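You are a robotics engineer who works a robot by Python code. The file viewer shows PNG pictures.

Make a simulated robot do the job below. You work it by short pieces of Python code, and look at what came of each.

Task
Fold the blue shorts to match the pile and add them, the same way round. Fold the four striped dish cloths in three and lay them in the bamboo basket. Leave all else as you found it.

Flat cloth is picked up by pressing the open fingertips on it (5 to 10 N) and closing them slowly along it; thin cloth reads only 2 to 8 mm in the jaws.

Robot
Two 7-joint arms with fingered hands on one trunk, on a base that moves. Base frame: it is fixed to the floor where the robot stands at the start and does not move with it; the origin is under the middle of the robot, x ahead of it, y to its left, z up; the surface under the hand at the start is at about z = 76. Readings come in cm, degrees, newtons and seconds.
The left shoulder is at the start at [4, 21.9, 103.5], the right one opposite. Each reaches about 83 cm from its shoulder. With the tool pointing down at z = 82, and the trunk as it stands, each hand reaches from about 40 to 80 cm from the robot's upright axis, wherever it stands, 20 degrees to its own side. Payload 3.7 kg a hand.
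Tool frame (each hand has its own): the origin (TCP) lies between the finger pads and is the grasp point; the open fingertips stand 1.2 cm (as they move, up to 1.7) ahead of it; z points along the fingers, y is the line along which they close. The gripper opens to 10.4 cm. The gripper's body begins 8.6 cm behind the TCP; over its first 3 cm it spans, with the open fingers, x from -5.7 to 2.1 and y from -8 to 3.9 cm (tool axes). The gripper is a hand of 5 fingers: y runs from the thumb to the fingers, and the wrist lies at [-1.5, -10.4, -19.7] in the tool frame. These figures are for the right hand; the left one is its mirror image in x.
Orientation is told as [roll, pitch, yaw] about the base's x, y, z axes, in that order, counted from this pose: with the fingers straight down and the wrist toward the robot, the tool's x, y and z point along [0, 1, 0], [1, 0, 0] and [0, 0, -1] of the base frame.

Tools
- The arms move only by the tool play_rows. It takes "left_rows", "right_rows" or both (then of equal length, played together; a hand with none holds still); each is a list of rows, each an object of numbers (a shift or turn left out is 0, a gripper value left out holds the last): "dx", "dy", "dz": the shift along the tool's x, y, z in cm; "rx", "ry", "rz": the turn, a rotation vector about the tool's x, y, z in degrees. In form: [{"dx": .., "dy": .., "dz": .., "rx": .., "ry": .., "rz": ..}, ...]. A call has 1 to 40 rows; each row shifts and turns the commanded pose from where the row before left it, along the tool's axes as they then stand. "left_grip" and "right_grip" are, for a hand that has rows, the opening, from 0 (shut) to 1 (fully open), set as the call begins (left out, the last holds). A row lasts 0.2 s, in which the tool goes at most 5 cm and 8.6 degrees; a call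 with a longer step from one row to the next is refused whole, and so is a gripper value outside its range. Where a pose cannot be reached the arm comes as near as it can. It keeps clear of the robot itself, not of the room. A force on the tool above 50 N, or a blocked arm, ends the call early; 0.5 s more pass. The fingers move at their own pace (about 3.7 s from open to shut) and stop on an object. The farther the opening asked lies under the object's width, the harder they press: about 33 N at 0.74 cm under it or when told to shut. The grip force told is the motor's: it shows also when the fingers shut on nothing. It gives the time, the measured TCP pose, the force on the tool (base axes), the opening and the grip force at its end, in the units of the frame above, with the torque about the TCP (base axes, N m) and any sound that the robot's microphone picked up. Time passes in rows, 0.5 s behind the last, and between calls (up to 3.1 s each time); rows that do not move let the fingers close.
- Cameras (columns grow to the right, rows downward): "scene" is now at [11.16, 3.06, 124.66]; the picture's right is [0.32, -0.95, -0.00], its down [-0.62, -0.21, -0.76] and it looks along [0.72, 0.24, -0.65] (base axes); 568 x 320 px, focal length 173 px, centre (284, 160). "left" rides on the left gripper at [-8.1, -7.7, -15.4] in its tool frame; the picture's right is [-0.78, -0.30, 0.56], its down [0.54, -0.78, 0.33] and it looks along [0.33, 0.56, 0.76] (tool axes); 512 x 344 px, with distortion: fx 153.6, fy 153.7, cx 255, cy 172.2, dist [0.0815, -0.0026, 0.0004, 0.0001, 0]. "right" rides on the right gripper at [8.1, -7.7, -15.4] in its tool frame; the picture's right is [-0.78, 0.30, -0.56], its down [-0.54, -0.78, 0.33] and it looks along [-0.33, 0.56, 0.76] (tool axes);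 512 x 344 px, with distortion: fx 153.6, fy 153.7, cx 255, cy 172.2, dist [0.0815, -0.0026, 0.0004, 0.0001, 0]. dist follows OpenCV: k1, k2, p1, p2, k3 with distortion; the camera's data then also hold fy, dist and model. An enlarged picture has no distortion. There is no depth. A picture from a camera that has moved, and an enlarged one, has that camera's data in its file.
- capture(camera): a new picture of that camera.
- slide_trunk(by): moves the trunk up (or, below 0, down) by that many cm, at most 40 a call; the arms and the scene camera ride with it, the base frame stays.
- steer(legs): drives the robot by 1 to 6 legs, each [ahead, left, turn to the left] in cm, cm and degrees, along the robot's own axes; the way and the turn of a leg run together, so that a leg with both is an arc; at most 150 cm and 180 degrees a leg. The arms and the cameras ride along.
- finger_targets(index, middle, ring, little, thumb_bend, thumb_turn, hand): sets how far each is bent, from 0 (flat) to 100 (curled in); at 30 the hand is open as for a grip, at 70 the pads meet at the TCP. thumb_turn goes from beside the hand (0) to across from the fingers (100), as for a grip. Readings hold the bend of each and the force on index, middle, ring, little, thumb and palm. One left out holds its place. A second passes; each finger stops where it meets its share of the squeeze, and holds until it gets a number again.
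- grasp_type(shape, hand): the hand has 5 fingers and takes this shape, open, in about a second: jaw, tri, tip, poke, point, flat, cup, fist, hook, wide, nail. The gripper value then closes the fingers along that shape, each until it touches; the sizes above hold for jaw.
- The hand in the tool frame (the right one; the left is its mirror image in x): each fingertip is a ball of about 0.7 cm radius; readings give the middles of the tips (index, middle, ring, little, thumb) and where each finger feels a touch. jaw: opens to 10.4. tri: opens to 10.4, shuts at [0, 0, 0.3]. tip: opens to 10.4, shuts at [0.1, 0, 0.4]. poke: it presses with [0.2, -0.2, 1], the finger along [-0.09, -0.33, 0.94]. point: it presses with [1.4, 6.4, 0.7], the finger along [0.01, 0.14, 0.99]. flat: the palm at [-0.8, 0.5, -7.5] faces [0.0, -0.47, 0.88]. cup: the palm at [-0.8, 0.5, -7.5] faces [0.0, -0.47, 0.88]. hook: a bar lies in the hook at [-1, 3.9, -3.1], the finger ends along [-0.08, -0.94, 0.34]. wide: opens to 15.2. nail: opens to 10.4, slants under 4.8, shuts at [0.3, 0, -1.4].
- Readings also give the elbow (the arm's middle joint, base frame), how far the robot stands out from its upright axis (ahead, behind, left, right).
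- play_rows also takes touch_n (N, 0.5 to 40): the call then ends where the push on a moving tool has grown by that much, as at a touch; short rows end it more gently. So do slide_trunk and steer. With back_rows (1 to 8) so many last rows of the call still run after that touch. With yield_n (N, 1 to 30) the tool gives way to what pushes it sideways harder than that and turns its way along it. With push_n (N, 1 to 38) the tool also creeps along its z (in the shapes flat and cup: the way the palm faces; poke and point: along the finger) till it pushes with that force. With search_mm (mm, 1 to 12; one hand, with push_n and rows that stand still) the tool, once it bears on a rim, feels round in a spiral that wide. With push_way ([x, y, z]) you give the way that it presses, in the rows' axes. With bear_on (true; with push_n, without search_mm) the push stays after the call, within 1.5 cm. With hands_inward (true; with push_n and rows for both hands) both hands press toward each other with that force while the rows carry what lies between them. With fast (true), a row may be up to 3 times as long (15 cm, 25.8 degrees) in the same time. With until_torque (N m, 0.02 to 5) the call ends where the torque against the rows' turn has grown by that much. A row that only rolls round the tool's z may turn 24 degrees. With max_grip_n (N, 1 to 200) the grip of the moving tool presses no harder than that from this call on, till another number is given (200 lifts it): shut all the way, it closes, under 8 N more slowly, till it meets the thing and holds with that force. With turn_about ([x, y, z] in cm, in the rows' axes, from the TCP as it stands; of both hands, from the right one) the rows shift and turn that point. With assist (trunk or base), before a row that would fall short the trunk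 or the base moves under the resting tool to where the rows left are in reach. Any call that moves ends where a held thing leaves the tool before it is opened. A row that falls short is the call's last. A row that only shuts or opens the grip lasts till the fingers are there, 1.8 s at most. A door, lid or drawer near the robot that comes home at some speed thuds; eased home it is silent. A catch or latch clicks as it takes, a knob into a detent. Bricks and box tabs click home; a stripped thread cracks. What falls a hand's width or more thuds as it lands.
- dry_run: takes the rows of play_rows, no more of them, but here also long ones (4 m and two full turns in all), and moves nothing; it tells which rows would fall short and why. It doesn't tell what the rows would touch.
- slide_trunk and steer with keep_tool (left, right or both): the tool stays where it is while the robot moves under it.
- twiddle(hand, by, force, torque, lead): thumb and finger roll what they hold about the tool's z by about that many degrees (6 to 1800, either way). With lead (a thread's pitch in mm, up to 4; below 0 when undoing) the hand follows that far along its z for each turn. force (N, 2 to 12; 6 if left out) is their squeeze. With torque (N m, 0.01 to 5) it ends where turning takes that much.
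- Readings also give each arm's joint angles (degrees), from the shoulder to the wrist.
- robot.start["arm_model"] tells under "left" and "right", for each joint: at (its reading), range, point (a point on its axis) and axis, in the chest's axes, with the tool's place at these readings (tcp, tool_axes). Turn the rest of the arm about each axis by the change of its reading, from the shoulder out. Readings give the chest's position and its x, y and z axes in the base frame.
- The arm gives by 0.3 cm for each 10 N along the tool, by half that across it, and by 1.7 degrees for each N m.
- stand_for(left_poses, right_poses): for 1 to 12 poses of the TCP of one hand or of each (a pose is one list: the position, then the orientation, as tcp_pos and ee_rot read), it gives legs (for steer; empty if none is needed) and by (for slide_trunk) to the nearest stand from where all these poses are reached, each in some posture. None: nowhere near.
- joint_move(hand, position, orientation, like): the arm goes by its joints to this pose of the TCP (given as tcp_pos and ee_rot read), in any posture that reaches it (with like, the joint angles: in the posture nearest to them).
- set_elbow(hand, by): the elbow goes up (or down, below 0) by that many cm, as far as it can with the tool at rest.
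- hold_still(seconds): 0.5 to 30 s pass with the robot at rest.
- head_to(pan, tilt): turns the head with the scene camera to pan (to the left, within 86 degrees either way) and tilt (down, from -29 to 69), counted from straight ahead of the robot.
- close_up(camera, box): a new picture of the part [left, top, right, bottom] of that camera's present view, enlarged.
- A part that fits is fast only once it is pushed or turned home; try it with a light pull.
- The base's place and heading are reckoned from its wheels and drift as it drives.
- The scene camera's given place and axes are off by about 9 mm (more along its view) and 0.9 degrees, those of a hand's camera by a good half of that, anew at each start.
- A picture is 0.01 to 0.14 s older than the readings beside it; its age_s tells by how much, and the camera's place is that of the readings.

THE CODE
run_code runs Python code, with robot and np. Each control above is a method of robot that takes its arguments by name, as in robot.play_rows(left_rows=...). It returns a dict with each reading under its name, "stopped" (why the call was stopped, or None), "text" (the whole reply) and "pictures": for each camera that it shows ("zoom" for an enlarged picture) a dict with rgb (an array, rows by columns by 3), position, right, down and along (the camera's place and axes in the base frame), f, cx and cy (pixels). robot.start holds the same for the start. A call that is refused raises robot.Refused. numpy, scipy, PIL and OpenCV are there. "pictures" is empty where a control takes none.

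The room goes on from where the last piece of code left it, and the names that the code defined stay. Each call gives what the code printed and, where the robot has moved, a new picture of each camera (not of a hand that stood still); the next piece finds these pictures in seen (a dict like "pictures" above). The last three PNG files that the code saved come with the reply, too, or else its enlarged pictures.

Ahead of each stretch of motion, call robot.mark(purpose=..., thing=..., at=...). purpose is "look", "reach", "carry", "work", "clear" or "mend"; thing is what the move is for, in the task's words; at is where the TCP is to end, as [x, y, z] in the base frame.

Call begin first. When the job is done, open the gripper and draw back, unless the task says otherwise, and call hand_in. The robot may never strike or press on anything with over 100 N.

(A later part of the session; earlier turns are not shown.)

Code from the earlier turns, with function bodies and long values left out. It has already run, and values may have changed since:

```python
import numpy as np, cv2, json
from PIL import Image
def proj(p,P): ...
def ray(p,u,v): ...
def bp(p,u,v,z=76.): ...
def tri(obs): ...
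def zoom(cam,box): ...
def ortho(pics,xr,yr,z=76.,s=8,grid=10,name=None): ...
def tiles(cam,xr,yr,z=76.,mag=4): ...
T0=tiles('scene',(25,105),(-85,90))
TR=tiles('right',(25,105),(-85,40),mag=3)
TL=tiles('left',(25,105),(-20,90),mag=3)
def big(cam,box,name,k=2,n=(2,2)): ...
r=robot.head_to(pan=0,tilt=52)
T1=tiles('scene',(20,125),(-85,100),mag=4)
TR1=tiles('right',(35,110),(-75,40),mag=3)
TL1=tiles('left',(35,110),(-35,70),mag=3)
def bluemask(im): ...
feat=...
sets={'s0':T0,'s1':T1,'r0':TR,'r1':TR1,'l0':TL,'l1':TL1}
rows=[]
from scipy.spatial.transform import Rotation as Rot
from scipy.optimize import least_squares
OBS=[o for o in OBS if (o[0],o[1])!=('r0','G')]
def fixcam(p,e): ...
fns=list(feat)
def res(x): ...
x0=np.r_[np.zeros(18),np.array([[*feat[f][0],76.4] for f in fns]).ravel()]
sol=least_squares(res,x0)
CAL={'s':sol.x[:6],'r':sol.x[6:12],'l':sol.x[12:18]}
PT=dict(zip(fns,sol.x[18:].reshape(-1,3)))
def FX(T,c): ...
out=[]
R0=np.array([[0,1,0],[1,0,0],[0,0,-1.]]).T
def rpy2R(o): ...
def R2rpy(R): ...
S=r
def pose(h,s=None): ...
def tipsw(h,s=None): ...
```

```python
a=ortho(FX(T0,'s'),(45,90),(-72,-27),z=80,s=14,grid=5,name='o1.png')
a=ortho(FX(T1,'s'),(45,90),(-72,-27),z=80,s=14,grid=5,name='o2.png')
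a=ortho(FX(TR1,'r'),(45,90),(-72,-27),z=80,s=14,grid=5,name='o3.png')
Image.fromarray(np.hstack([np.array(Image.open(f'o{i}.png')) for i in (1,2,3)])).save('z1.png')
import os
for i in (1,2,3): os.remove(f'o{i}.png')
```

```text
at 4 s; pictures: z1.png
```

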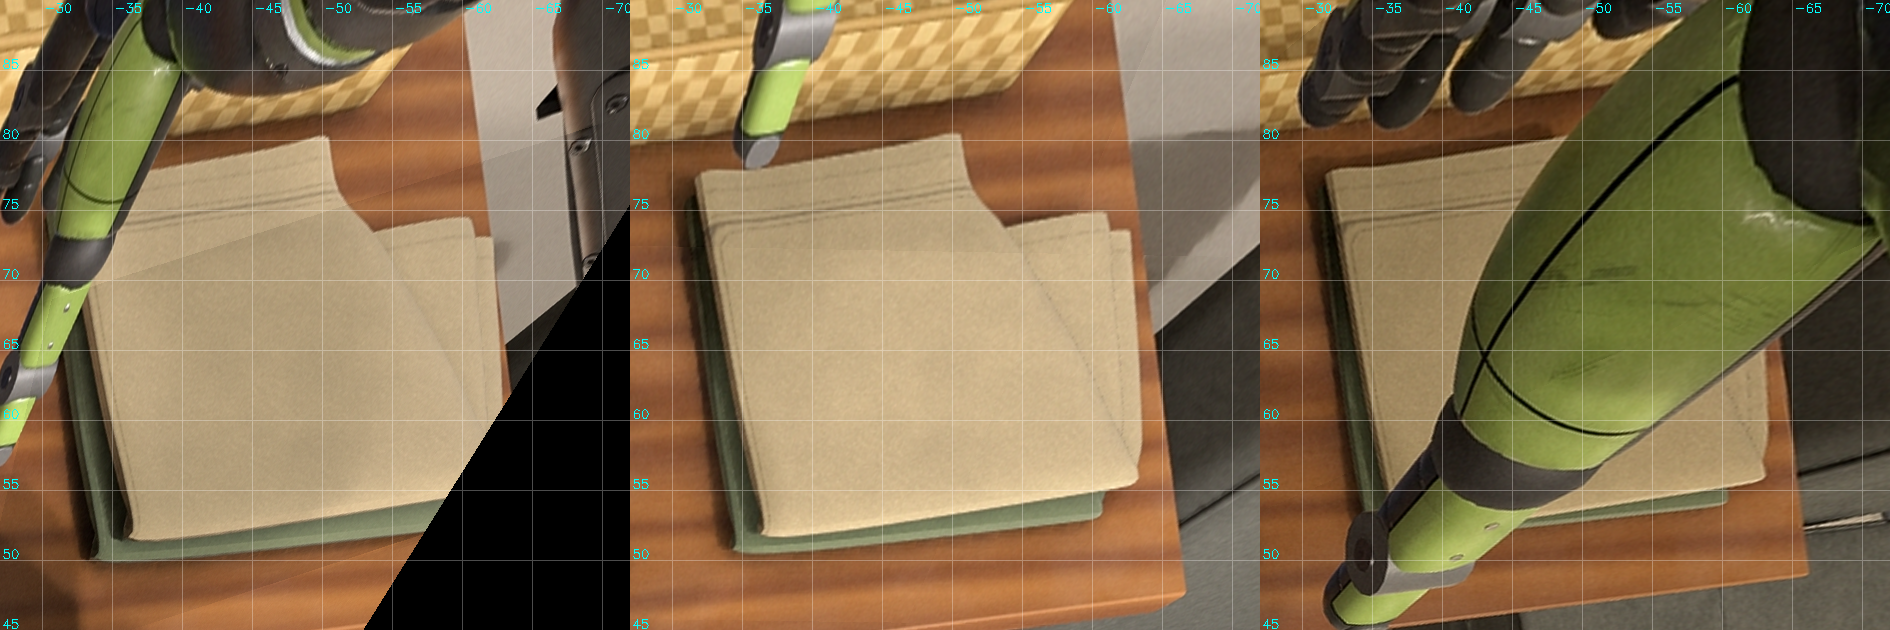

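```python
from scipy.spatial.transform import Slerp
from scipy.interpolate import PchipInterpolator
AM=robot.start['arm_model']
TH=np.radians(7.2);O=np.array([39.8,2.8]);U=np.array([np.cos(TH),np.sin(TH)]);V=np.array([-np.sin(TH),np.cos(TH)])
ZT=76.4
def W(u,v,h=0.): return np.r_[O+u*U+v*V,ZT+h]
def TB(P): P=np.asarray(P,float);return np.array([(P[:2]-O)@U,(P[:2]-O)@V,P[2]-ZT])
RT=Rot.from_euler('z',TH).as_matrix()
def ORI(yaw=0,pitch=0,roll=0,lu=0,lv=0):
    # hand-frame roll,pitch then yaw (table frame); then lean about table u (lu) and v (lv)
    return RT@Rot.from_euler('xy',[lu,lv],degrees=True).as_matrix()@rpy2R([roll,pitch,yaw])
def fk(h,q):
    m=AM[h];Rm=np.eye(3);t=np.zeros(3);pts=[]
    for i in range(7):
        p=np.array(m['point'][i]);a=np.array(m['axis'][i]);a=a/np.linalg.norm(a)
        pts.append(Rm@p+t);Ri=Rot.from_rotvec(a*np.radians(q[i]-m['at'][i])).as_matrix()
        t=t+Rm@(p-Ri@p);Rm=Rm@Ri
    return Rm@np.array(m['tcp'])+t,Rm@np.array(m['tool_axes']).T,np.array(pts)
def chest(st):  # st=(u,v,heading rel table,chest z)
    p=W(st[0],st[1]);p[2]=st[3];return p,Rot.from_euler('z',TH+np.radians(st[2])).as_matrix()
def ik(h,P,R,st,q0,reg=0.004):
    c,C=chest(st);Pl=C.T@(P-c);Rl=C.T@R;rg=np.array(AM[h]['range']);q0=np.clip(q0,rg[:,0]+3.1,rg[:,1]-3.1)
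    mid=rg.mean(1);hw=(rg[:,1]-rg[:,0])/2
    def f(q):
        p,Rr,_=fk(h,q);return np.r_[p-Pl,Rot.from_matrix(Rr@Rl.T).as_rotvec()*30,reg*(q-q0),0.25*((q-mid)/hw)**6]
    s=least_squares(f,q0,bounds=(rg[:,0]+3,rg[:,1]-3),max_nfev=40)
    p,Rr,pts=fk(h,s.x);return s.x,np.linalg.norm(s.fun[:3]),np.linalg.norm(s.fun[3:6])/30*57.3,pts@C.T+c
def segd(a,b,c,d):
    t=np.linspace(0,1,15)[:,None];A=a+(b-a)*t;B=c+(d-c)*t;return np.linalg.norm(A[:,None]-B[None],axis=-1).min()
def caps(h,pts,P,R):
    sx=1 if h=='right' else -1;T=lambda v:P+R@np.array([v[0]*sx,v[1],v[2]])
    return [(pts[1],pts[3],6.5),(pts[3],pts[5],5.5),(pts[5],T([-1.5,-2,-9]),4.7),(T([-1.5,-1,-9]),T([-1.2,0,-2]),3.5),(T([8.1,-7.7,-15.4]),T([8.1,-9,-17]),3.2)]
def gap(cl,cr): return min(segd(a,b,c,d)-r1-r2 for a,b,r1 in cl for c,d,r2 in cr)
def evalseq(seq,verbose=True):
    q={h:np.array(S[h+'_joint angles'],float) for h in ('left','right')}
    for st,L,Rr in seq:
        cp={};txt=''
        for h,X in (('left',L),('right',Rr)):
            if X is None: continue
            q[h],e,a,pts=ik(h,X[0],X[1],st,q[h]);cp[h]=caps(h,pts,*X)
            txt+=f" {h[0]} e={e:.1f}/{a:.0f} q={np.round(q[h]).astype(int)} el={np.round(TB(pts[3])).astype(int)}"
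        print(st,txt,'gap %.1f'%gap(cp['left'],cp['right']) if len(cp)==2 else '')
for k,v in PT.items(): print(k,TB(v))
print(TB([-0.11,0.37,0]))
for hd,u0,cz in ((-15,-22,116),(-10,-22,114),(-20,-24,118)):
    print('---')
    s0=(u0,24,hd,cz);s1=(u0,-6,hd,cz)
    evalseq([(s0,(W(51,16.5,1.3),ORI(-10)),(W(9,28,1.3),ORI(70))),
         (s0,(W(51,13,11),ORI(-12)),(W(9,17,22),ORI(70,lu=10))),
         (s1,(W(51,-13,11),ORI(-15)),(W(9,-15,24),ORI(70,lu=15))),
         (s1,(W(51,-16.5,3),ORI(-15)),(W(9,-28,3),ORI(70,lu=25)))])
```

```text
A [54.11 18.82  1.69]
B [ 54.36 -19.43   0.98]
D [ 6.7 31.5  0.5]
E [6.62 3.48 0.44]
F [ 6.63 -3.49  0.4 ]
G [  6.79 -31.58   0.5 ]
[-39.9    2.59 -76.4 ]
---
(-22, 24, -15, 116)  l e=0.5/1 q=[ 70  -5 -59   9  38 -40  28] el=[15 32 30] r e=0.0/0 q=[  67   13 -104  107 -130   45 -159] el=[  2 -11  27] gap 6.7
(-22, 24, -15, 116)  l e=0.0/0 q=[ 78  -6 -59  15  40 -52  28] el=[16 31 34] r e=1.1/3 q=[ 109   38 -112  130  -90   27 -169] el=[ -4 -22  48] gap 8.4
(-22, -6, -15, 116)  l e=0.0/0 q=[ 72   7 -59  35  40 -58  28] el=[17  8 31] r e=2.1/5 q=[ 111   43 -112  133  -90   24 -169] el=[ -7 -54  48] gap 15.4
(-22, -6, -15, 116)  l e=1.0/1 q=[ 72  -7 -60   8  41 -40  22] el=[15  1 31] r e=0.5/1 q=[  93   47 -144  100 -161  -35 -132] el=[ -8 -56  39] gap 26.3
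---
(-22, 24, -10, 114)  l e=1.5/2 q=[ 72 -10 -61   8  39 -41  27] el=[13 32 29] r e=0.0/0 q=[  66   19  -99  113 -132   50 -157] el=[  4 -11  25] gap 6.0
(-22, 24, -10, 114)  l e=1.1/1 q=[ 81 -14 -60   8  42 -50  24] el=[14 31 34] r e=0.8/2 q=[  98   47  -94  133  -90   42 -169] el=[ -3 -24  41] gap 7.2
(-22, -6, -10, 114)  l e=0.0/0 q=[ 79  -6 -59  16  45 -53  19] el=[15  4 33] r e=1.9/4 q=[  87   52  -79  136  -90   47 -169] el=[ -5 -55  37] gap 12.0
(-22, -6, -10, 114)  l e=2.1/2 q=[ 74 -12 -63   8  44 -41  22] el=[13  1 30] r e=1.6/3 q=[  94   56 -144  105 -161  -32 -134] el=[ -8 -57  37] gap 26.3
---
(-24, 24, -20, 118)  l e=0.9/1 q=[ 68   0 -54   8  34 -38  27] el=[15 32 31] r e=0.0/0 q=[  71    5 -110   97 -122   36 -165] el=[ 0 -9 31] gap 6.7
(-24, 24, -20, 118)  l e=0.1/0 q=[ 76  -2 -53  11  36 -49  25] el=[15 30 35] r e=1.7/5 q=[ 115   26 -122  124  -90   14 -169] el=[ -7 -19  53] gap 7.4
(-24, -6, -20, 118)  l e=0.0/0 q=[ 70  11 -53  33  37 -56  26] el=[17  7 32] r e=2.6/7 q=[ 120   29 -128  127  -90    6 -169] el=[ -9 -50  55] gap 14.7
(-24, -6, -20, 118)  l e=1.4/1 q=[ 70  -2 -54   8  38 -38  22] el=[14  0 32] r e=0.0/0 q=[  90   35 -144   89 -158  -40 -131] el=[ -9 -53  40] gap 26.3
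at 4 s; pictures: none, as the robot has not moved
```

```python
def evalseq(seq,q=None):
    q=dict(q) if q else {h:np.array(S[h+'_joint angles'],float) for h in ('left','right')}
    for st,L,Rr in seq:
        cp={};txt=''
        for h,X in (('left',L),('right',Rr)):
            if X is None: continue
            q[h],e,a,pts=ik(h,X[0],X[1],st,np.array(q[h],float));cp[h]=caps(h,pts,*X)
            txt+=f" {h[0]} e={e:.1f}/{a:.0f} q={np.round(q[h]).astype(int)} el={np.round(TB(pts[3])).astype(int)}"
        print(st,txt,'gap %.1f'%gap(cp['left'],cp['right']) if len(cp)==2 else '')
Q0={'left':[67,46,-45,110,53,-97,46],'right':[67,46,-45,110,53,-97,46]}
print(fk('right',[80.1,43.1,-55.9,114.8,59,-101.1,58.3])[0],fk('right',[80.1,43.1,-55.9,114.8,-121,101.1,-121.7])[0])
for hd,u0,cz,v0 in ((-20,-22,113,20),(-25,-22,113,20),(-15,-21,112,20)):
    print('---')
    s0=(u0,v0,hd,cz);s1=(u0,v0-26,hd,cz)
    evalseq([(s0,(W(50,16.5,1.3),ORI(-10)),(W(9.5,28,1.3),ORI(70))),
         (s0,(W(50,13,9),ORI(-12)),(W(9.5,13,22),ORI(70,lu=10))),
         (s1,(W(50,-13,9),ORI(-12)),(W(9.5,-13,22),ORI(70,lu=10))),
         (s1,(W(50,-16.5,3),ORI(-15,lu=15)),(W(9.5,-28,3),ORI(70,lu=28)))],Q0)
```

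```text
[ 48.99 -17.21  -8.76] [ 49.   -17.21  -8.76]
---
(-22, 20, -20, 113)  l e=0.0/0 q=[ 61  20 -58  52  33 -58  41] el=[18 39 23] r e=0.0/0 q=[ 49   2 -82 102  49 -65   3] el=[-3 -9 16] gap 8.6
(-22, 20, -20, 113)  l e=0.0/0 q=[ 68  18 -57  53  36 -67  39] el=[19 37 26] r e=0.0/0 q=[ 63  25 -53 121  86 -76  -3] el=[ -5 -22  24] gap 14.9
(-22, -6, -20, 113)  l e=0.0/0 q=[ 68  18 -57  53  36 -67  39] el=[19 11 26] r e=0.0/0 q=[ 63  26 -54 121  86 -76  -3] el=[ -5 -49  25] gap 14.9
(-22, -6, -20, 113)  l e=0.2/0 q=[ 75  -6 -64  11  32 -55  27] el=[16 -2 29] r e=0.0/0 q=[ 24  40 -35  97 106 -71 -64] el=[-22 -50  15] gap 23.3
---
(-22, 20, -25, 113)  l e=0.0/0 q=[ 58  29 -56  60  33 -61  44] el=[19 40 22] r e=0.0/0 q=[ 49  -2 -83  98  51 -65  -1] el=[-5 -9 16] gap 9.5
(-22, 20, -25, 113)  l e=0.0/0 q=[ 65  26 -55  62  36 -70  42] el=[20 38 26] r e=0.0/0 q=[ 63  19 -55 117  86 -77  -6] el=[ -6 -21  24] gap 16.0
(-22, -6, -25, 113)  l e=0.0/0 q=[ 65  26 -56  62  36 -70  42] el=[20 12 26] r e=0.0/0 q=[ 64  20 -56 117  86 -76  -6] el=[ -6 -48  24] gap 16.0
(-22, -6, -25, 113)  l e=0.0/0 q=[ 69   9 -64  35  29 -65  35] el=[19  3 26] r e=0.0/0 q=[ 29  35 -39  92 105 -74 -65] el=[-22 -49  14] gap 23.3
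---
(-21, 20, -15, 112)  l e=0.0/0 q=[ 64  14 -60  48  33 -58  39] el=[17 38 23] r e=0.0/0 q=[ 49   7 -81 108  46 -67   9] el=[  0 -10  15] gap 8.0
(-21, 20, -15, 112)  l e=0.0/0 q=[ 71  11 -59  49  36 -66  37] el=[19 36 26] r e=0.0/0 q=[ 63  31 -51 128  86 -76   3] el=[ -2 -23  24] gap 14.4
(-21, -6, -15, 112)  l e=0.0/0 q=[ 71  11 -59  49  36 -66  37] el=[19 10 26] r e=0.0/0 q=[ 63  32 -51 128  86 -75   3] el=[ -2 -50  24] gap 14.4
(-21, -6, -15, 112)  l e=0.7/1 q=[ 76 -12 -65   8  33 -54  27] el=[15 -2 29] r e=0.0/0 q=[ 15  47 -27 104 108 -68 -63] el=[-21 -52  15] gap 23.3
at 4 s; pictures: none, as the robot has not moved
```

```python
def upd(r):
    global S
    S=r
    if r.get('stopped'): print('STOPPED:',r['stopped'])
    return r
def stand():
    x,y,hd=S['robot x, y, heading'];t=TB([x,y,0]);return (round(t[0],1),round(t[1],1),round(hd-np.degrees(TH),1),S['chest position'][2])
def leg_to(u,v,hd,frm=None):
    st=frm or stand();th=np.radians(st[2]);d=np.array([u-st[0],v-st[1]])
    d=np.array([[np.cos(th),np.sin(th)],[-np.sin(th),np.cos(th)]])@d;a=np.radians(hd-st[2])
    if abs(a)>1e-4: d=np.linalg.solve(np.array([[np.sin(a),np.cos(a)-1],[1-np.cos(a),np.sin(a)]])/a,d)
    return [float(d[0]),float(d[1]),float(np.degrees(a))]
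def trpy(R): return Rot.from_matrix(RT.T@R@R0.T).as_euler('xyz',degrees=True)
def show(hs=('left','right')):
    print('t',S['t'],'stand',stand())
    for h in hs:
        p,R=pose(h);print(h[0].upper(),'uvh',TB(p),'rpy',np.round(trpy(R)),'F',S[h+'_wrist_force'],'w',S[h+'_grip_width'],'g',S[h+'_grasp_force'],'ff',S[h+'_finger forces'],'q',np.round(S[h+'_joint angles']).astype(int),'el',np.round(TB(S[h+'_elbow'])))
def path(p0,R0_,wps,speed=18.,wspeed=36.,n=None,ease=True):
    # wps: list of (P,R); returns dense param curve
    Ps=np.array([p0]+[w[0] for w in wps]);Rs=Rot.from_matrix(np.array([R0_]+[w[1] for w in wps]))
    dt=[max(np.linalg.norm(Ps[i+1]-Ps[i])/speed,np.degrees((Rs[i].inv()*Rs[i+1]).magnitude())/wspeed,1e-3) for i in range(len(wps))]
    return Ps,Rs,np.array(dt)
def mkrows(L=None,R=None,speed=18.,wspeed=34.,hold=0,start=None,minn=1):
    D={}
    for h,w in (('left',L),('right',R)):
        if w is not None:
            p0,r0=start[h] if start else pose(h);D[h]=path(p0,r0,w,speed,wspeed)
    if len(D)==2 and len(L)==len(R):
        dt=np.maximum(D['left'][2],D['right'][2]);D={h:(d[0],d[1],dt) for h,d in D.items()}
    T=max(d[2].sum() for d in D.values());n=max(minn,int(np.ceil(T/0.2*1.12)))
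    while True:
        s=np.linspace(0,1,n+1);a=min(0.5,1.5/n)
        s=np.where(s<a,s*s/(2*a),np.where(s>1-a,1-a-(1-s)**2/(2*a),s-a/2))/(1-a)
        out={};ok=True
        for h,(Ps,Rs,dt) in D.items():
            k=np.r_[0,np.cumsum(dt)]/dt.sum();k[-1]=1;s=np.clip(s,0,1)
            P=PchipInterpolator(k,Ps)(s) if len(k)>2 else Ps[0]+np.outer(s,Ps[1]-Ps[0]);Q=Slerp(k,Rs)(s);rows=[]
            for i in range(n):
                d=Q[i].inv().apply(P[i+1]-P[i]);rv=np.degrees((Q[i].inv()*Q[i+1]).as_rotvec())
                if np.linalg.norm(d)>4.9 or np.linalg.norm(rv)>8.4: ok=False
                rows.append(dict(zip(('dx','dy','dz','rx','ry','rz'),map(float,np.r_[d,rv]))))
            out[h+'_rows']=rows+[{'dx':0.}]*hold
        if ok: return out
        n+=1
def dry(L=None,R=None,**k):
    rows=mkrows(L,R,**k);n=len(next(iter(rows.values())))
    if n>40: rows=mkrows(L,R,speed=24,wspeed=42,**{a:b for a,b in k.items() if a not in('speed','wspeed')});rows={a:b[:40] for a,b in rows.items()}
    t=robot.dry_run(**rows)['text'];print(n,'rows:',t[:700])
def go(L=None,R=None,lg=None,rg=None,speed=18.,wspeed=34.,hold=0,minn=1,**kw):
    rows=mkrows(L,R,speed,wspeed,hold,minn=minn);n=len(next(iter(rows.values())))
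    if lg is not None: kw['left_grip']=lg
    if rg is not None: kw['right_grip']=rg
    nch=int(np.ceil(n/40));sz=int(np.ceil(n/nch))
    for i in range(0,n,sz):
        r=upd(robot.play_rows(**{a:b[i:i+sz] for a,b in rows.items()},**kw))
        if r.get('stopped'): break
    for h,w in (('left',L),('right',R)):
        if w is not None:
            p,Rr=pose(h);e=np.linalg.norm(p-w[-1][0]);a=np.degrees(Rot.from_matrix(Rr.T@w[-1][1]).magnitude())
            if e>0.5 or a>2: print(h,'off target by %.1f cm %.0f deg'%(e,a))
    return r
def still(hs,n,**kw): return upd(robot.play_rows(**{h+'_rows':[{'dx':0.}]*n for h in hs},**kw))
def mark(p,thing,at): robot.mark(purpose=p,thing=thing,at=[round(float(a),1) for a in at])
mark('reach','blue shorts',W(49.3,16.6,6))
lg_=leg_to(-22.5,20,-22);print(lg_)
r=upd(robot.steer(legs=[lg_]));print(r['text'][:300])
r=upd(robot.slide_trunk(by=-7))
show();print(S['stands out'])
```

```text
[12.486818915922907, 21.283267567340612, -14.800000000000002]
t: 6.4
left_tcp_pos: [71.56, 27.95, 108.89]
left_ee_rot: [0.1, -0.2, -15.1]
left_wrist_force: [0.1, 0.0, 0.5]
left_wrist_torque: [0.01, 0.03, -0.01]
left_grip_width: 10.36
left_grasp_force: 0.1
left_shape: jaw
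left_bend: [30.0, 30.0, 30.0, 30.0, 30.0, 97.0]
left_finger forces: [0.0, 0.0, 0.0, 0.0, 0
t 7.8 stand (np.float64(-22.3), np.float64(19.7), np.float64(-22.5), 114.69)
L uvh [34.61 20.94 25.59] rpy [  0.  -0. -22.] F [0.2, 0.3, 0.6] w 10.36 g 0.0 ff [0.1, 0.0, 0.0, 0.0, 0.0, 0.0] q [ 67  46 -45 111  53 -97  46] el [18. 51. 31.]
R uvh [ 16.96 -14.8   29.21] rpy [ -0.  -0. -22.] F [-0.1, -0.1, -0.2] w 10.36 g 0.0 ff [0.1, 0.1, 0.1, 0.1, 0.0, 0.1] q [  80   43  -56  115 -121  101 -122] el [-12. -30.  35.]
[60.0, 35.0, 52.0, 50.0]
at 8 s; pictures: scene, right, left
```

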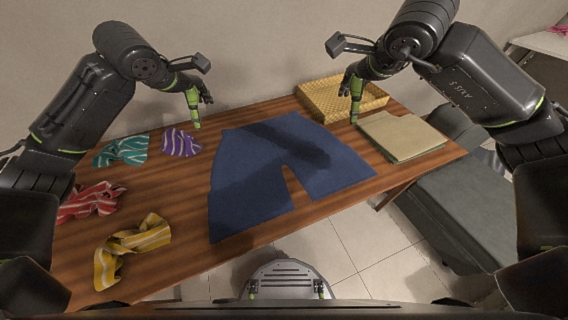

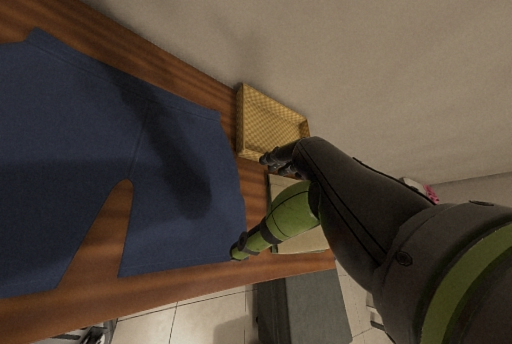

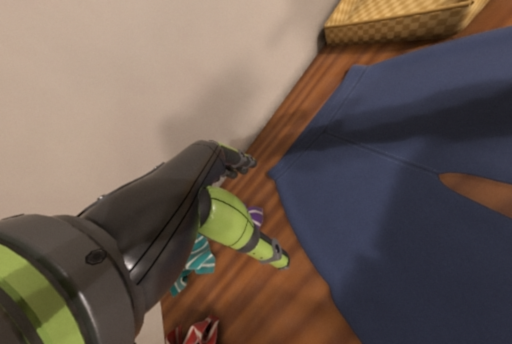

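```python
def TP(u,v,h):
    u,v,h=np.broadcast_arrays(u,v,h)
    return np.stack([O[0]+u*U[0]+v*V[0],O[1]+u*U[1]+v*V[1],ZT+h],-1).astype(float)
def cap(cam): return fixcam(robot.capture(camera=cam)['pictures'][cam],CAL[cam[0]])
def zm(cam,box): return fixcam(zoom(cam,box),CAL[cam[0]])
def ttiles(cam,ur,vr,h=0.,mag=4):
    p=cap(cam);H,w=p['rgb'].shape[:2]
    X,Y=np.meshgrid(np.linspace(*ur,40),np.linspace(*vr,40));uv=proj(p,TP(X,Y,h)).reshape(-1,2)
    uv=uv[~np.isnan(uv).any(1)];uv=uv[(uv[:,0]>=0)&(uv[:,0]<w)&(uv[:,1]>=0)&(uv[:,1]<H)];out=[p]
    if len(uv)==0: return out
    tw,th=w/mag,H/mag;u0,v0=np.maximum(uv.min(0)-2,0);u1,v1=np.minimum(uv.max(0)+2,[w,H])
    f=0.92 if cam=='scene' else 0.8
    nu=max(1,int(np.ceil((u1-u0)/(tw*f))));nv=max(1,int(np.ceil((v1-v0)/(th*f))))
    for cu in (np.linspace(u0+tw/2,u1-tw/2,nu) if nu>1 else [(u0+u1)/2]):
        for cv in (np.linspace(v0+th/2,v1-th/2,nv) if nv>1 else [(v0+v1)/2]):
            l=np.clip(cu-tw/2,0,w-tw);t=np.clip(cv-th/2,0,H-th)
            if ((uv[:,0]>=l)&(uv[:,0]<=l+tw)&(uv[:,1]>=t)&(uv[:,1]<=t+th)).any(): out.append(zm(cam,[l,t,l+tw,t+th]))
    return out
def tortho(pics,ur,vr,h=0.,s=10,grid=5,name=None,marks=(),gain=1.0):
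    X,Y=np.meshgrid(np.arange(ur[1],ur[0],-1/s),np.arange(vr[1],vr[0],-1/s),indexing='ij');P=TP(X,Y,h)
    out=np.zeros(X.shape+(3,),np.uint8);base=None
    for p in pics:
        uv=proj(p,P);H,w=p['rgb'].shape[:2]
        ok=(uv[...,0]>=1)&(uv[...,0]<w-1)&(uv[...,1]>=1)&(uv[...,1]<H-1)
        uv=np.nan_to_num(uv,nan=-10)-0.5
        im=cv2.remap(p['rgb'],uv[...,0].astype(np.float32),uv[...,1].astype(np.float32),cv2.INTER_CUBIC,borderMode=cv2.BORDER_REPLICATE)
        if base is None: base=im;bok=ok
        elif (ok&bok).sum()>50:
            im=np.clip(im*(base[ok&bok].mean()/max(im[ok&bok].mean(),1)),0,255).astype(np.uint8)
        out[ok]=im[ok]
    if gain!=1: out=(255*(out/255.)**(1/gain)).astype(np.uint8)
    if grid:
        ov=out.copy();us=np.arange(np.ceil(ur[0]/grid)*grid,ur[1],grid);vs=np.arange(np.ceil(vr[0]/grid)*grid,vr[1],grid)
        for x in us: r=int(round((ur[1]-x)*s));cv2.line(ov,(0,r),(out.shape[1],r),(255,255,255),1)
        for y in vs: c=int(round((vr[1]-y)*s));cv2.line(ov,(c,0),(c,out.shape[0]),(255,255,255),1)
        out=cv2.addWeighted(ov,0.22,out,0.78,0)
        for x in us: r=int(round((ur[1]-x)*s));cv2.putText(out,'%g'%x,(2,r-2),0,0.42,(0,255,255),1)
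        for y in vs: c=int(round((vr[1]-y)*s));cv2.putText(out,'%g'%y,(c+2,12),0,0.42,(0,255,255),1)
    for m in marks: cv2.circle(out,(int(round((vr[1]-m[1])*s)),int(round((ur[1]-m[0])*s))),max(2,int(0.5*s)),(255,0,255),1)
    if name: Image.fromarray(out).save(name)
    return out
def top(ur,vr,h=0.,s=10,cam='scene',mag=4,name='o1.png',**k):
    global LT
    LT=ttiles(cam,ur,vr,h,mag);return tortho(LT,ur,vr,h,s,name=name,**k)
top((-5,75),(-80,85),h=0.4,s=8,marks=[TB(v) for v in PT.values()],gain=1.3);T2=LT
dry(L=[(W(49.3,16.6,4),ORI(-12))])
st=stand()
for yaw in (70,80,90):
    evalseq([(st,(W(49.3,16.6,1.8),ORI(-12)),(W(8.7,27.8,1.8),ORI(yaw)))],Q0)
    print(robot.stand_for(right_poses=[list(W(8.7,27.8,1.8))+list(R2rpy(ORI(yaw)))])['text'])
```

```text
9 rows: every row is in reach
left fingertips at the last pose, as now bent (base frame): [[92.3, 24.4, 80.1], [92.5, 26.1, 80.0], [92.8, 27.8, 80.4], [92.6, 29.3, 82.3], [80.7, 26.0, 80.2]]
(np.float64(-22.3), np.float64(19.7), np.float64(-22.5), 114.69)  l e=0.0/0 q=[ 58  26 -57  57  34 -58  41] el=[18 40 24] r e=0.0/0 q=[ 48   0 -84 100  48 -64   1] el=[-5 -9 17] gap 9.9
legs: []
by: 0.0
(np.float64(-22.3), np.float64(19.7), np.float64(-22.5), 114.69)  l e=0.0/0 q=[ 58  26 -57  57  34 -58  41] el=[18 40 24] r e=0.0/0 q=[ 48  -1 -82  96  57 -65 -14] el=[-4 -9 17] gap 9.6
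legs: []
by: 0.0
(np.float64(-22.3), np.float64(19.7), np.float64(-22.5), 114.69)  l e=0.0/0 q=[ 58  26 -57  57  34 -58  41] el=[18 40 24] r e=0.0/0 q=[ 47  -3 -79  92  64 -68 -28] el=[-4 -8 17] gap 9.3
legs: []
by: 0.0
at 8 s; pictures: scene, o1.png
```

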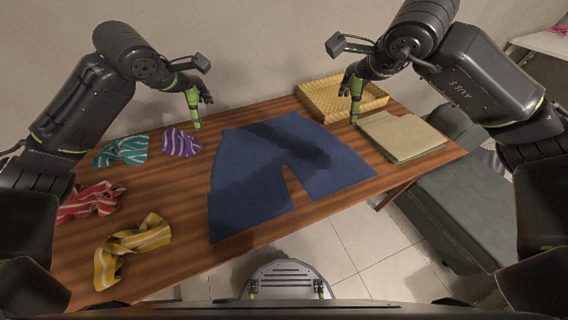

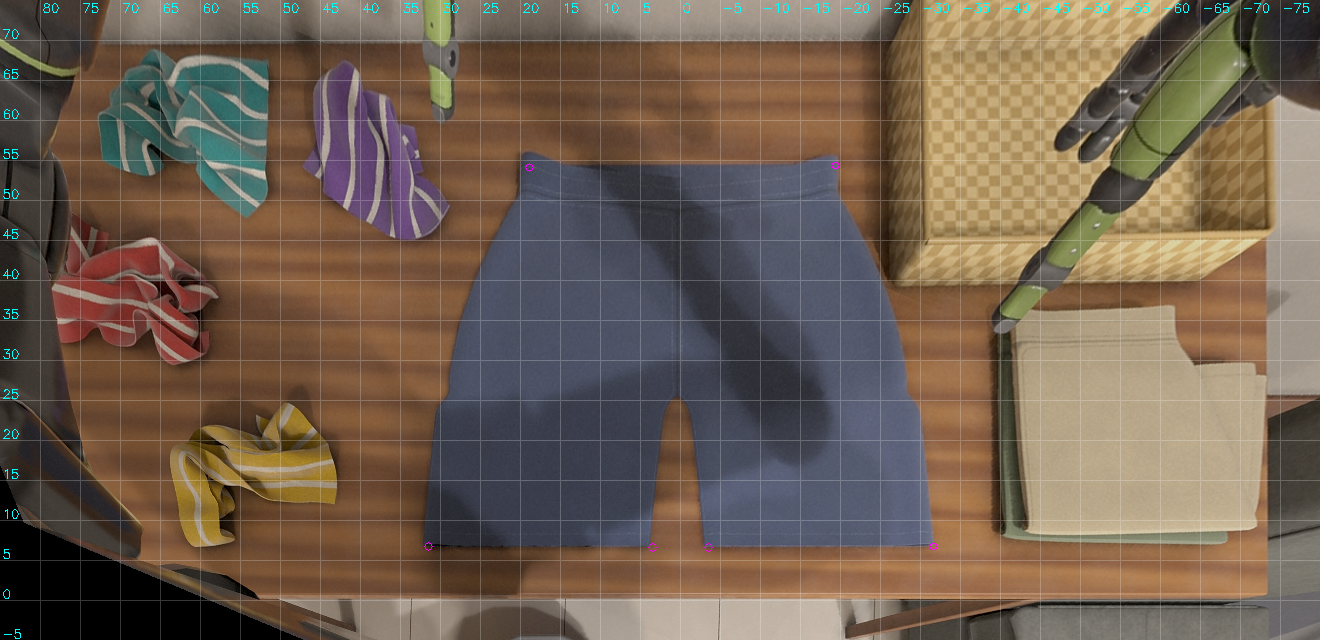

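```python
st=stand();c,C=chest(st)
PD=(W(8.7,28.2,10),ORI(80));PA=(W(49.3,16.9,4.5),ORI(-12))
qd,_,_,_=ik('right',*PD,st,np.array([50,5,-75,100,60,-70,-14.]));print(qd)
qa,_,_,pa=ik('left',*PA,st,np.array(S['left_joint angles']));cl=caps('left',pa,*PA)
q0=np.array(S['right_joint angles']);p0=pose('right')[0]
for t in np.linspace(0,1,11):
    q=q0+(qd-q0)*t;p,R,pts=fk('right',q);P=c+C@p;R=C@R;pts=pts@C.T+c;cr=caps('right',pts,P,R)
    print(round(t,1),TB(P),'off line %.1f'%segd(P,P,p0,PD[0]),'gap %.1f'%gap(cl,cr),'cam',TB(cr[-1][0]),'el',TB(pts[3]))
```

```text
[ 54.9   -3.5  -76.14 102.02  61.59 -73.44  -7.24]
0.0 [ 16.4  -14.94  29.49] off line 0.6 gap 30.0 cam [12.19 -4.42 44.78] el [-12.68 -30.13  35.15]
0.1 [16.61 -1.49 27.96] off line 4.8 gap 20.9 cam [12.52 -0.14 46.49] el [-10.61 -28.75  33.7 ]
0.2 [14.24  9.99 31.16] off line 12.0 gap 18.5 cam [13.85  1.63 48.25] el [ -8.72 -27.16  32.17]
0.3 [12.63 17.16 37.75] off line 20.9 gap 16.3 cam [16.75  1.7  48.05] el [ -7.04 -25.36  30.59]
0.4 [14.3  19.85 44.32] off line 28.0 gap 15.7 cam [20.22  1.77 44.58] el [ -5.58 -23.38  28.99]
0.5 [19.41 19.84 47.17] off line 31.2 gap 17.0 cam [22.28  3.3  38.2 ] el [ -4.33 -21.22  27.39]
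0.6 [25.6  19.59 44.16] off line 30.5 gap 13.7 cam [21.27  6.7  30.86] el [ -3.32 -18.9   25.84]
0.7 [29.31 20.82 35.81] off line 26.9 gap 5.9 cam [16.94 11.24 24.98] el [ -2.54 -16.45  24.37]
0.8 [27.7  23.66 24.95] off line 20.7 gap -1.5 cam [10.6  15.76 22.24] el [ -1.99 -13.87  22.99]
0.9 [20.17 26.74 15.36] off line 11.6 gap 2.4 cam [ 4.25 19.4  22.75] el [ -1.67 -11.19  21.74]
1.0 [ 8.7 28.2 10. ] off line 0.0 gap 5.7 cam [-0.61 22.02 25.4 ] el [-1.56 -8.43 20.65]
at 8 s; pictures: none, as the robot has not moved
```

```python
def simj(h,qs,other=None,n=9):
    c,C=chest(stand())
    for qa_,qb in zip(qs[:-1],qs[1:]):
        qa_=np.array(qa_,float);qb=np.array(qb,float);p0=c+C@fk(h,qa_)[0];p1=c+C@fk(h,qb)[0];off=[];gp=[];lo=[];tr=[]
        for t in np.linspace(0,1,n):
            p,R,pts=fk(h,qa_+(qb-qa_)*t);P=c+C@p;R=C@R;pts=pts@C.T+c;cr=caps(h,pts,P,R)
            off.append(segd(P,P,p0,p1));gp.append(gap(other,cr) if other else 99);lo.append(min(min(a[2],b[2])-r for a,b,r in cr)-ZT);tr.append(np.round(TB(P)).astype(int).tolist())
        print('off %.1f gap %.1f low %.1f'%(max(off),min(gp),min(lo)),tr)
for tgt in [(W(14,2,20),ORI(35)),(W(12,10,16),ORI(55)),(W(18,8,30),ORI(50,pitch=-35)),(W(16,12,26),ORI(60,pitch=-30))]:
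    q,e,a,_=ik('right',*tgt,st,np.array([60,20,-60,110,60,-80,20.]));print(q,e);simj('right',[q0,q],cl)
```

```text
[ 62.89  32.26 -55.82 120.82  65.77 -82.19  19.19] 0.0008762241901132109
off 33.5 gap 14.5 low 18.5 [[16, -15, 29], [16, -1, 31], [13, 9, 39], [13, 11, 49], [18, 7, 55], [24, 2, 53], [28, -1, 42], [25, 0, 29], [14, 2, 20]]
[ 59.57  23.4  -62.38 118.67  66.61 -77.91   6.23] 0.0005190419705195654
off 32.8 gap 10.1 low 14.5 [[16, -15, 29], [16, 0, 30], [12, 11, 37], [12, 14, 47], [17, 11, 53], [25, 7, 49], [28, 6, 38], [24, 8, 25], [12, 10, 16]]
[ 52.24  28.08 -39.86 119.7   73.67 -57.48  -2.61] 0.0017155028334599007
off 27.1 gap 16.7 low 15.6 [[16, -15, 29], [15, -1, 30], [11, 9, 38], [10, 12, 49], [13, 8, 57], [20, 2, 57], [26, 0, 49], [25, 3, 39], [18, 8, 30]]
[ 51.21  23.71 -44.61 117.42  77.58 -60.88 -10.59] 0.001742770399547358
off 29.0 gap 14.1 low 14.5 [[16, -15, 29], [15, 0, 30], [11, 10, 38], [10, 12, 49], [15, 9, 56], [22, 4, 54], [27, 3, 45], [26, 7, 34], [16, 12, 26]]
at 8 s; pictures: none, as the robot has not moved
```

```python
mark('reach','blue shorts, left waist corner',PA[0])
go(L=[PA],lg=0.47)
tgt=(W(12,10,16),ORI(55))
q,e,a,_=ik('right',*tgt,st,np.array([60,20,-60,110,60,-80,20.]))
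mark('reach','blue shorts, left hem corner',PD[0])
try:
    r=upd(robot.joint_move(hand='right',position=[float(x) for x in tgt[0]],orientation=[float(x) for x in R2rpy(tgt[1])],like=[float(x) for x in q]))
except robot.Refused as ex: print('refused',ex)
show()
```

```text
t 15.6 stand (np.float64(-22.3), np.float64(19.7), np.float64(-22.5), 114.65)
L uvh [49.3  16.94  4.36] rpy [ -0.  -0. -12.] F [0.0, 0.1, 0.2] w 4.87 g 0.1 ff [0.1, 0.0, 0.0, 0.0, 0.0, 0.0] q [ 58  28 -55  62  34 -63  41] el [18. 41. 24.]
R uvh [11.97 10.02 16.01] rpy [ 0.  0. 55.] F [-0.1, 0.1, -0.2] w 10.36 g 0.0 ff [0.0, 0.0, 0.0, 0.1, 0.0, 0.0] q [ 59  24 -62 120  66 -79   7] el [ -7. -22.  24.]
at 16 s; pictures: scene, right, left
```

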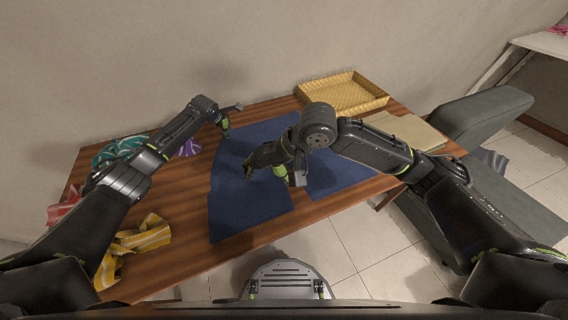

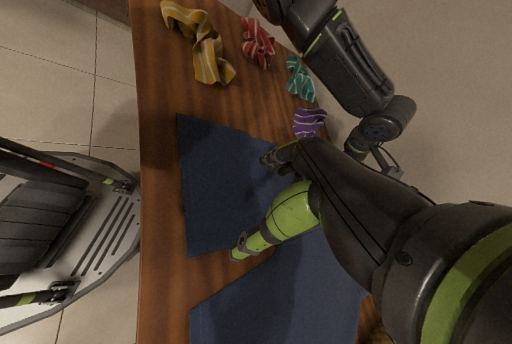

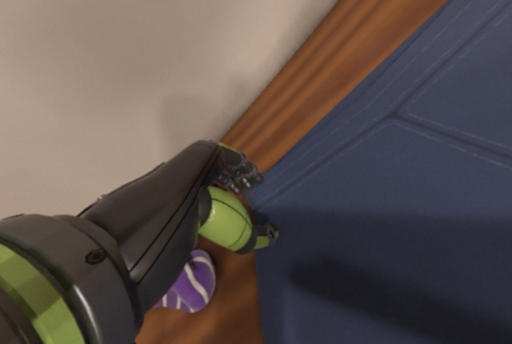

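```python
PD=(W(8.8,28.1,4.3),ORI(80))
dry(R=[(W(9.5,25,9),ORI(76)),PD])
mark('reach','blue shorts, left hem corner',PD[0])
go(R=[(W(9.5,25,9),ORI(76)),PD],rg=0.47)
show()
def foot(h): return [TB(t) for t in tipsw(h)[[0,1,2,4]]]
print(S['left_fingertips'],S['right_fingertips'])
def handview(h,size=9,hh=0.4,s=22,mag=3,c=None):
    c=TB(pose(h)[0]) if c is None else c;ur=(c[0]-size,c[0]+size);vr=(c[1]-size,c[1]+size)
    return np.hstack([top(ur,vr,hh,s,cam=cm,mag=(6 if cm=='scene' else mag),name=None,marks=foot(h),gain=1.4) for cm in ('scene',h)])
a=handview('left');b=handview('right')
def stackv(ims):
    w=max(i.shape[1] for i in ims);return np.vstack([np.pad(i,((0,0),(0,w-i.shape[1]),(0,0))) for i in ims])
def stackh(ims):
    w=max(i.shape[0] for i in ims);return np.hstack([np.pad(i,((0,w-i.shape[0]),(0,0),(0,0))) for i in ims])
def save(im,n='z1.png'): Image.fromarray(im).save(n)
save(stackv([a,b]))
```

```text
7 rows: every row is in reach
right fingertips at the last pose, as now bent (base frame): [[44.7, 37.6, 80.4], [46.4, 37.6, 80.3], [48.1, 37.5, 80.8], [49.6, 37.3, 82.7], [44.8, 25.9, 80.5]]
t 17.4 stand (np.float64(-22.3), np.float64(19.7), np.float64(-22.5), 114.63)
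L uvh [49.31 16.97  4.35] rpy [ -0.  -0. -12.] F [-0.2, 0.1, 0.0] w 4.87 g 0.0 ff [0.0, 0.0, 0.1, 0.0, 0.1, 0.1] q [ 58  27 -55  62  33 -63  41] el [18. 41. 24.]
R uvh [ 8.82 28.2   4.34] rpy [ 0. -0. 80.] F [-0.1, 0.1, 0.0] w 4.82 g 0.1 ff [0.1, 0.1, 0.0, 0.0, 0.0, 0.1] q [ 51  -1 -81  99  58 -66 -10] el [-3. -9. 19.]
[[-0.61, 3.06, 0.45], [1.13, 3.19, 0.43], [2.74, 3.2, 0.0], [4.21, 3.46, -1.23], [-0.01, -3.29, 0.29]] [[0.54, 3.09, 0.42], [-1.16, 3.14, 0.46], [-2.61, 3.25, -0.01], [-4.1, 3.35, -1.22], [0.05, -3.2, 0.27]]
at 17 s; pictures: scene, right, z1.png
```

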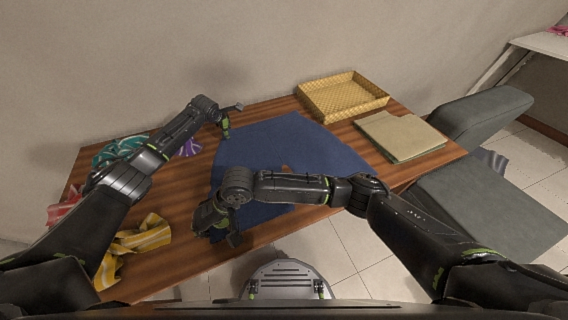

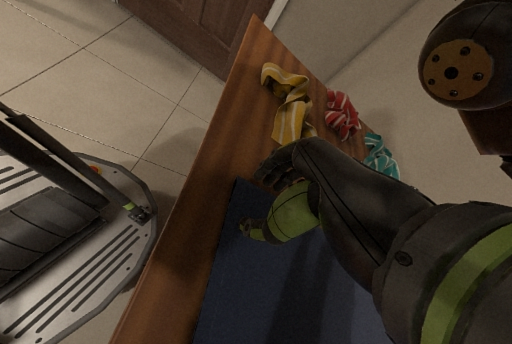

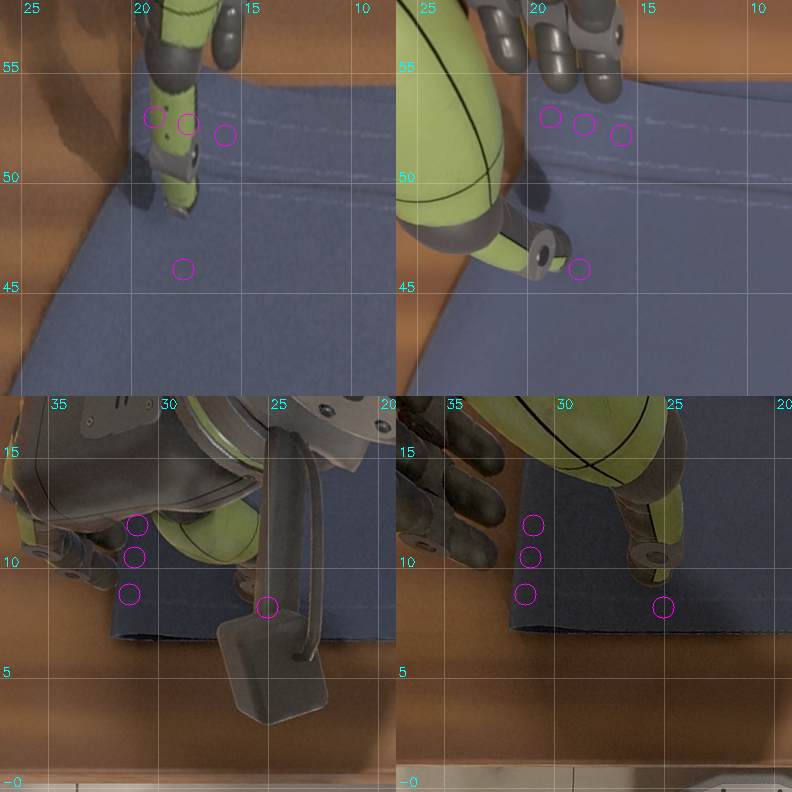

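```python
mark('reach','blue shorts, left corners',W(49.9,17.3,1.5))
go(L=[(W(49.9,17.3,2.6),ORI(-12,-1.5)),(W(49.9,17.3,1.2),ORI(-12,-1.5))],R=[(W(9.2,28.1,2.6),ORI(80,-1.5)),(W(9.2,28.1,1.2),ORI(80,-1.5))],speed=4,touch_n=2.5)
show()
r=still(('left','right'),5,push_n=7);show()
print(r['text'])
```

```text
STOPPED: stopped in row 5 (right hand): the force on the tool changed by as much as was asked; the commanded pose now lies on the row's line, as far along as the tool got
t 19.8 stand (np.float64(-22.3), np.float64(19.7), np.float64(-22.5), 114.63)
L uvh [49.91 17.29  1.32] rpy [  0.  -1. -12.] F [0.1, 0.6, 1.8] w 4.87 g 0.0 ff [0.0, 0.0, 0.0, 0.0, 0.0, 0.0] q [ 56  26 -55  58  31 -57  41] el [18. 41. 23.]
R uvh [ 9.17 28.04  1.3 ] rpy [-0. -1. 80.] F [0.0, 0.1, 1.1] w 4.84 g 0.0 ff [0.1, 0.0, 0.0, 0.0, 0.0, 0.1] q [ 48   0 -83  96  58 -62 -14] el [-4. -9. 17.]
t 21.2 stand (np.float64(-22.3), np.float64(19.7), np.float64(-22.4), 114.65)
L uvh [49.99 17.27  1.23] rpy [ -0.  -1. -12.] F [-1.3, 1.5, 7.5] w 4.87 g 0.1 ff [0.0, 0.0, 0.0, 0.1, 0.1, 0.0] q [ 56  26 -55  57  31 -56  40] el [18. 40. 23.]
R uvh [ 9.2  28.08  1.24] rpy [-0. -1. 80.] F [-0.3, 0.1, 8.1] w 4.96 g 0.0 ff [0.1, 0.1, 0.0, 0.0, 0.0, 0.0] q [ 48   0 -83  96  58 -62 -15] el [-4. -9. 17.]
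t: 21.2
left_tcp_pos: [87.23, 26.2, 77.63]
left_ee_rot: [-0.1, -1.4, -4.8]
left_wrist_force: [-1.3, 1.5, 7.5]
left_mean force: [-0.24, 0.97, 5.28]
left_wrist_torque: [-0.02, 0.0, -0.03]
left_grip_width: 4.87
left_grasp_force: 0.1
left_shape: jaw
left_bend: [51.0, 52.0, 51.0, 52.0, 50.0, 100.0]
left_finger forces: [0.0, 0.0, 0.0, 0.1, 0.1, 0.0]
left_fingertips: [[-0.61, 3.06, 0.45], [1.06, 3.14, 0.46], [2.74, 3.2, 0.0], [4.21, 3.46, -1.23], [-0.07, -3.36, 0.28]]
left_joint angles: [56.4, 25.7, -55.0, 56.8, 31.4, -56.5, 40.5]
left_elbow: [52.2, 45.1, 99.4]
right_tcp_pos: [45.41, 31.81, 77.64]
right_ee_rot: [-0.1, -1.0, 87.4]
right_wrist_force: [-0.3, 0.1, 8.1]
right_mean force: [0.05, 0.17, 5.62]
right_wrist_torque: [-0.32, 0.0, 0.0]
right_grip_width: 4.96
right_grasp_force: 0.0
right_shape: jaw
right_bend: [51.0, 51.0, 51.0, 51.0, 50.0, 100.0]
right_finger forces: [0.1, 0.1, 0.0, 0.0, 0.0, 0.0]
right_fingertips: [[0.54, 3.09, 0.42], [-1.16, 3.14, 0.46], [-2.61, 3.25, -0.01], [-4.1, 3.35, -1.22], [0.07, -3.28, 0.29]]
right_joint angles: [48.4, -0.2, -82.7, 95.6, 57.6, -62.2, -14.6]
right_elbow: [37.01, -6.71, 93.8]
left joints allow a turn about the tool's z of: [50.0, -60.0]
right joints allow a turn about the tool's z of: [70.0, -70.0]
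trunk travel left (down, up): [-38.4, 8.7]
robot x, y, heading: [15.24, 19.59, -15.2]
stands out: [74.0, 36.0, 42.0, 27.0]
chest position: [15.35, 19.79, 114.65]
chest axes: [[0.9652, -0.2613, -0.0007], [0.2613, 0.9652, -0.0009], [0.0009, 0.0007, 1.0]]
head pan, tilt: [0.0, 51.9]
at 21 s; pictures: scene, right, left
```

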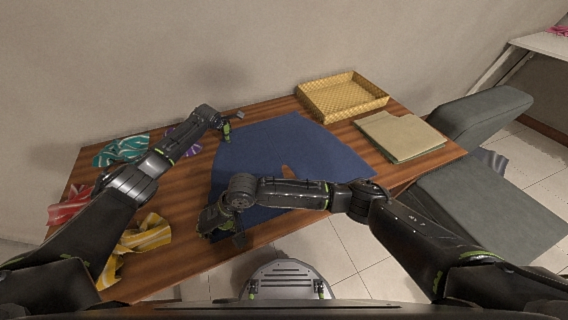

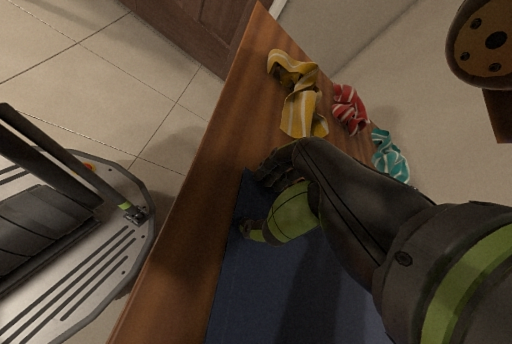

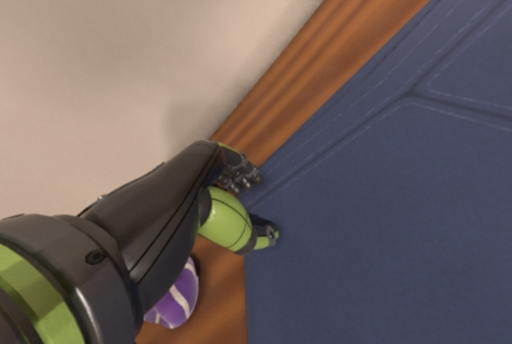

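```python
def cop(h):
    p,R=pose(h);F=np.array(S[h+'_wrist_force']);T=np.array(S[h+'_wrist_torque']);f=R.T@F;t=R.T@T*100
    # contact point at z=1.1 in tool frame
    return np.round([(1.1*f[0]-t[1])/f[2],(t[0]+1.1*f[1])/f[2]],1) if abs(f[2])>1 else None
print(cop('left'),cop('right'))
mark('work','blue shorts, pinch the left corners',W(49.9,17.3,1.3))
upd(robot.play_rows(left_rows=[{'dx':0.}]*3,right_rows=[{'rx':1.2},{'dx':0.},{'dx':0.}],push_n=7));show();print(cop('left'),cop('right'))
still(('left','right'),11,push_n=7,left_grip=0,right_grip=0);show()
def closeview(h,w=130,off=(0,0),P=None):
    p=cap(h);c=proj(p,pose(h)[0] if P is None else P)+off;hh=w*344/512
    return zm(h,[c[0]-w/2,c[1]-hh/2,c[0]+w/2,c[1]+hh/2])
def sceneview(P,w=95):
    p=cap('scene');c=proj(p,P);hh=w*320/568;l=np.clip(c[0]-w/2,0,568-w);t=np.clip(c[1]-hh/2,0,320-hh)
    return zm('scene',[l,t,l+w,t+hh])
def gam(im,g=1.4): return (255*(im/255.)**(1/g)).astype(np.uint8)
def views(hs=('left','right'),w=130,ws=95,name='z1.png'):
    save(gam(stackv([stackh([closeview(h,w)['rgb'],sceneview(pose(h)[0],ws)['rgb']]) for h in hs])),name)
views()
```

```text
[-0.5  0.2] [-0.2 -4. ]
t 22.3 stand (np.float64(-22.3), np.float64(19.7), np.float64(-22.5), 114.64)
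L uvh [49.99 17.26  1.24] rpy [ -0.  -1. -12.] F [-1.7, 1.4, 6.2] w 4.84 g 0.1 ff [0.0, 0.0, 0.0, 0.0, 0.1, 0.0] q [ 56  26 -55  57  31 -57  40] el [18. 40. 23.]
R uvh [ 9.19 28.08  1.24] rpy [ 0. -0. 80.] F [0.4, 0.1, 6.0] w 4.93 g 0.0 ff [0.1, 0.0, 0.0, 0.0, 0.1, 0.0] q [ 49  -1 -83  96  57 -63 -14] el [-4. -9. 18.]
[0.  1.2] [-0.7 -2.7]
t 26.9 stand (np.float64(-22.3), np.float64(19.7), np.float64(-22.5), 114.64)
L uvh [49.88 17.22  1.15] rpy [ -0.  -1. -12.] F [-2.7, 0.2, 6.6] w 0.0 g 33.1 ff [0.1, 0.0, 0.1, 0.0, 0.0, 0.0] q [ 56  26 -55  57  32 -57  40] el [18. 40. 23.]
R uvh [ 9.29 28.11  1.17] rpy [-0. -0. 80.] F [1.4, 0.5, 6.9] w 0.0 g 32.9 ff [0.1, 0.0, 0.0, 0.0, 0.1, 0.0] q [ 49  -1 -83  96  57 -63 -14] el [-4. -9. 18.]
at 27 s; pictures: scene, right, left, z1.png
```

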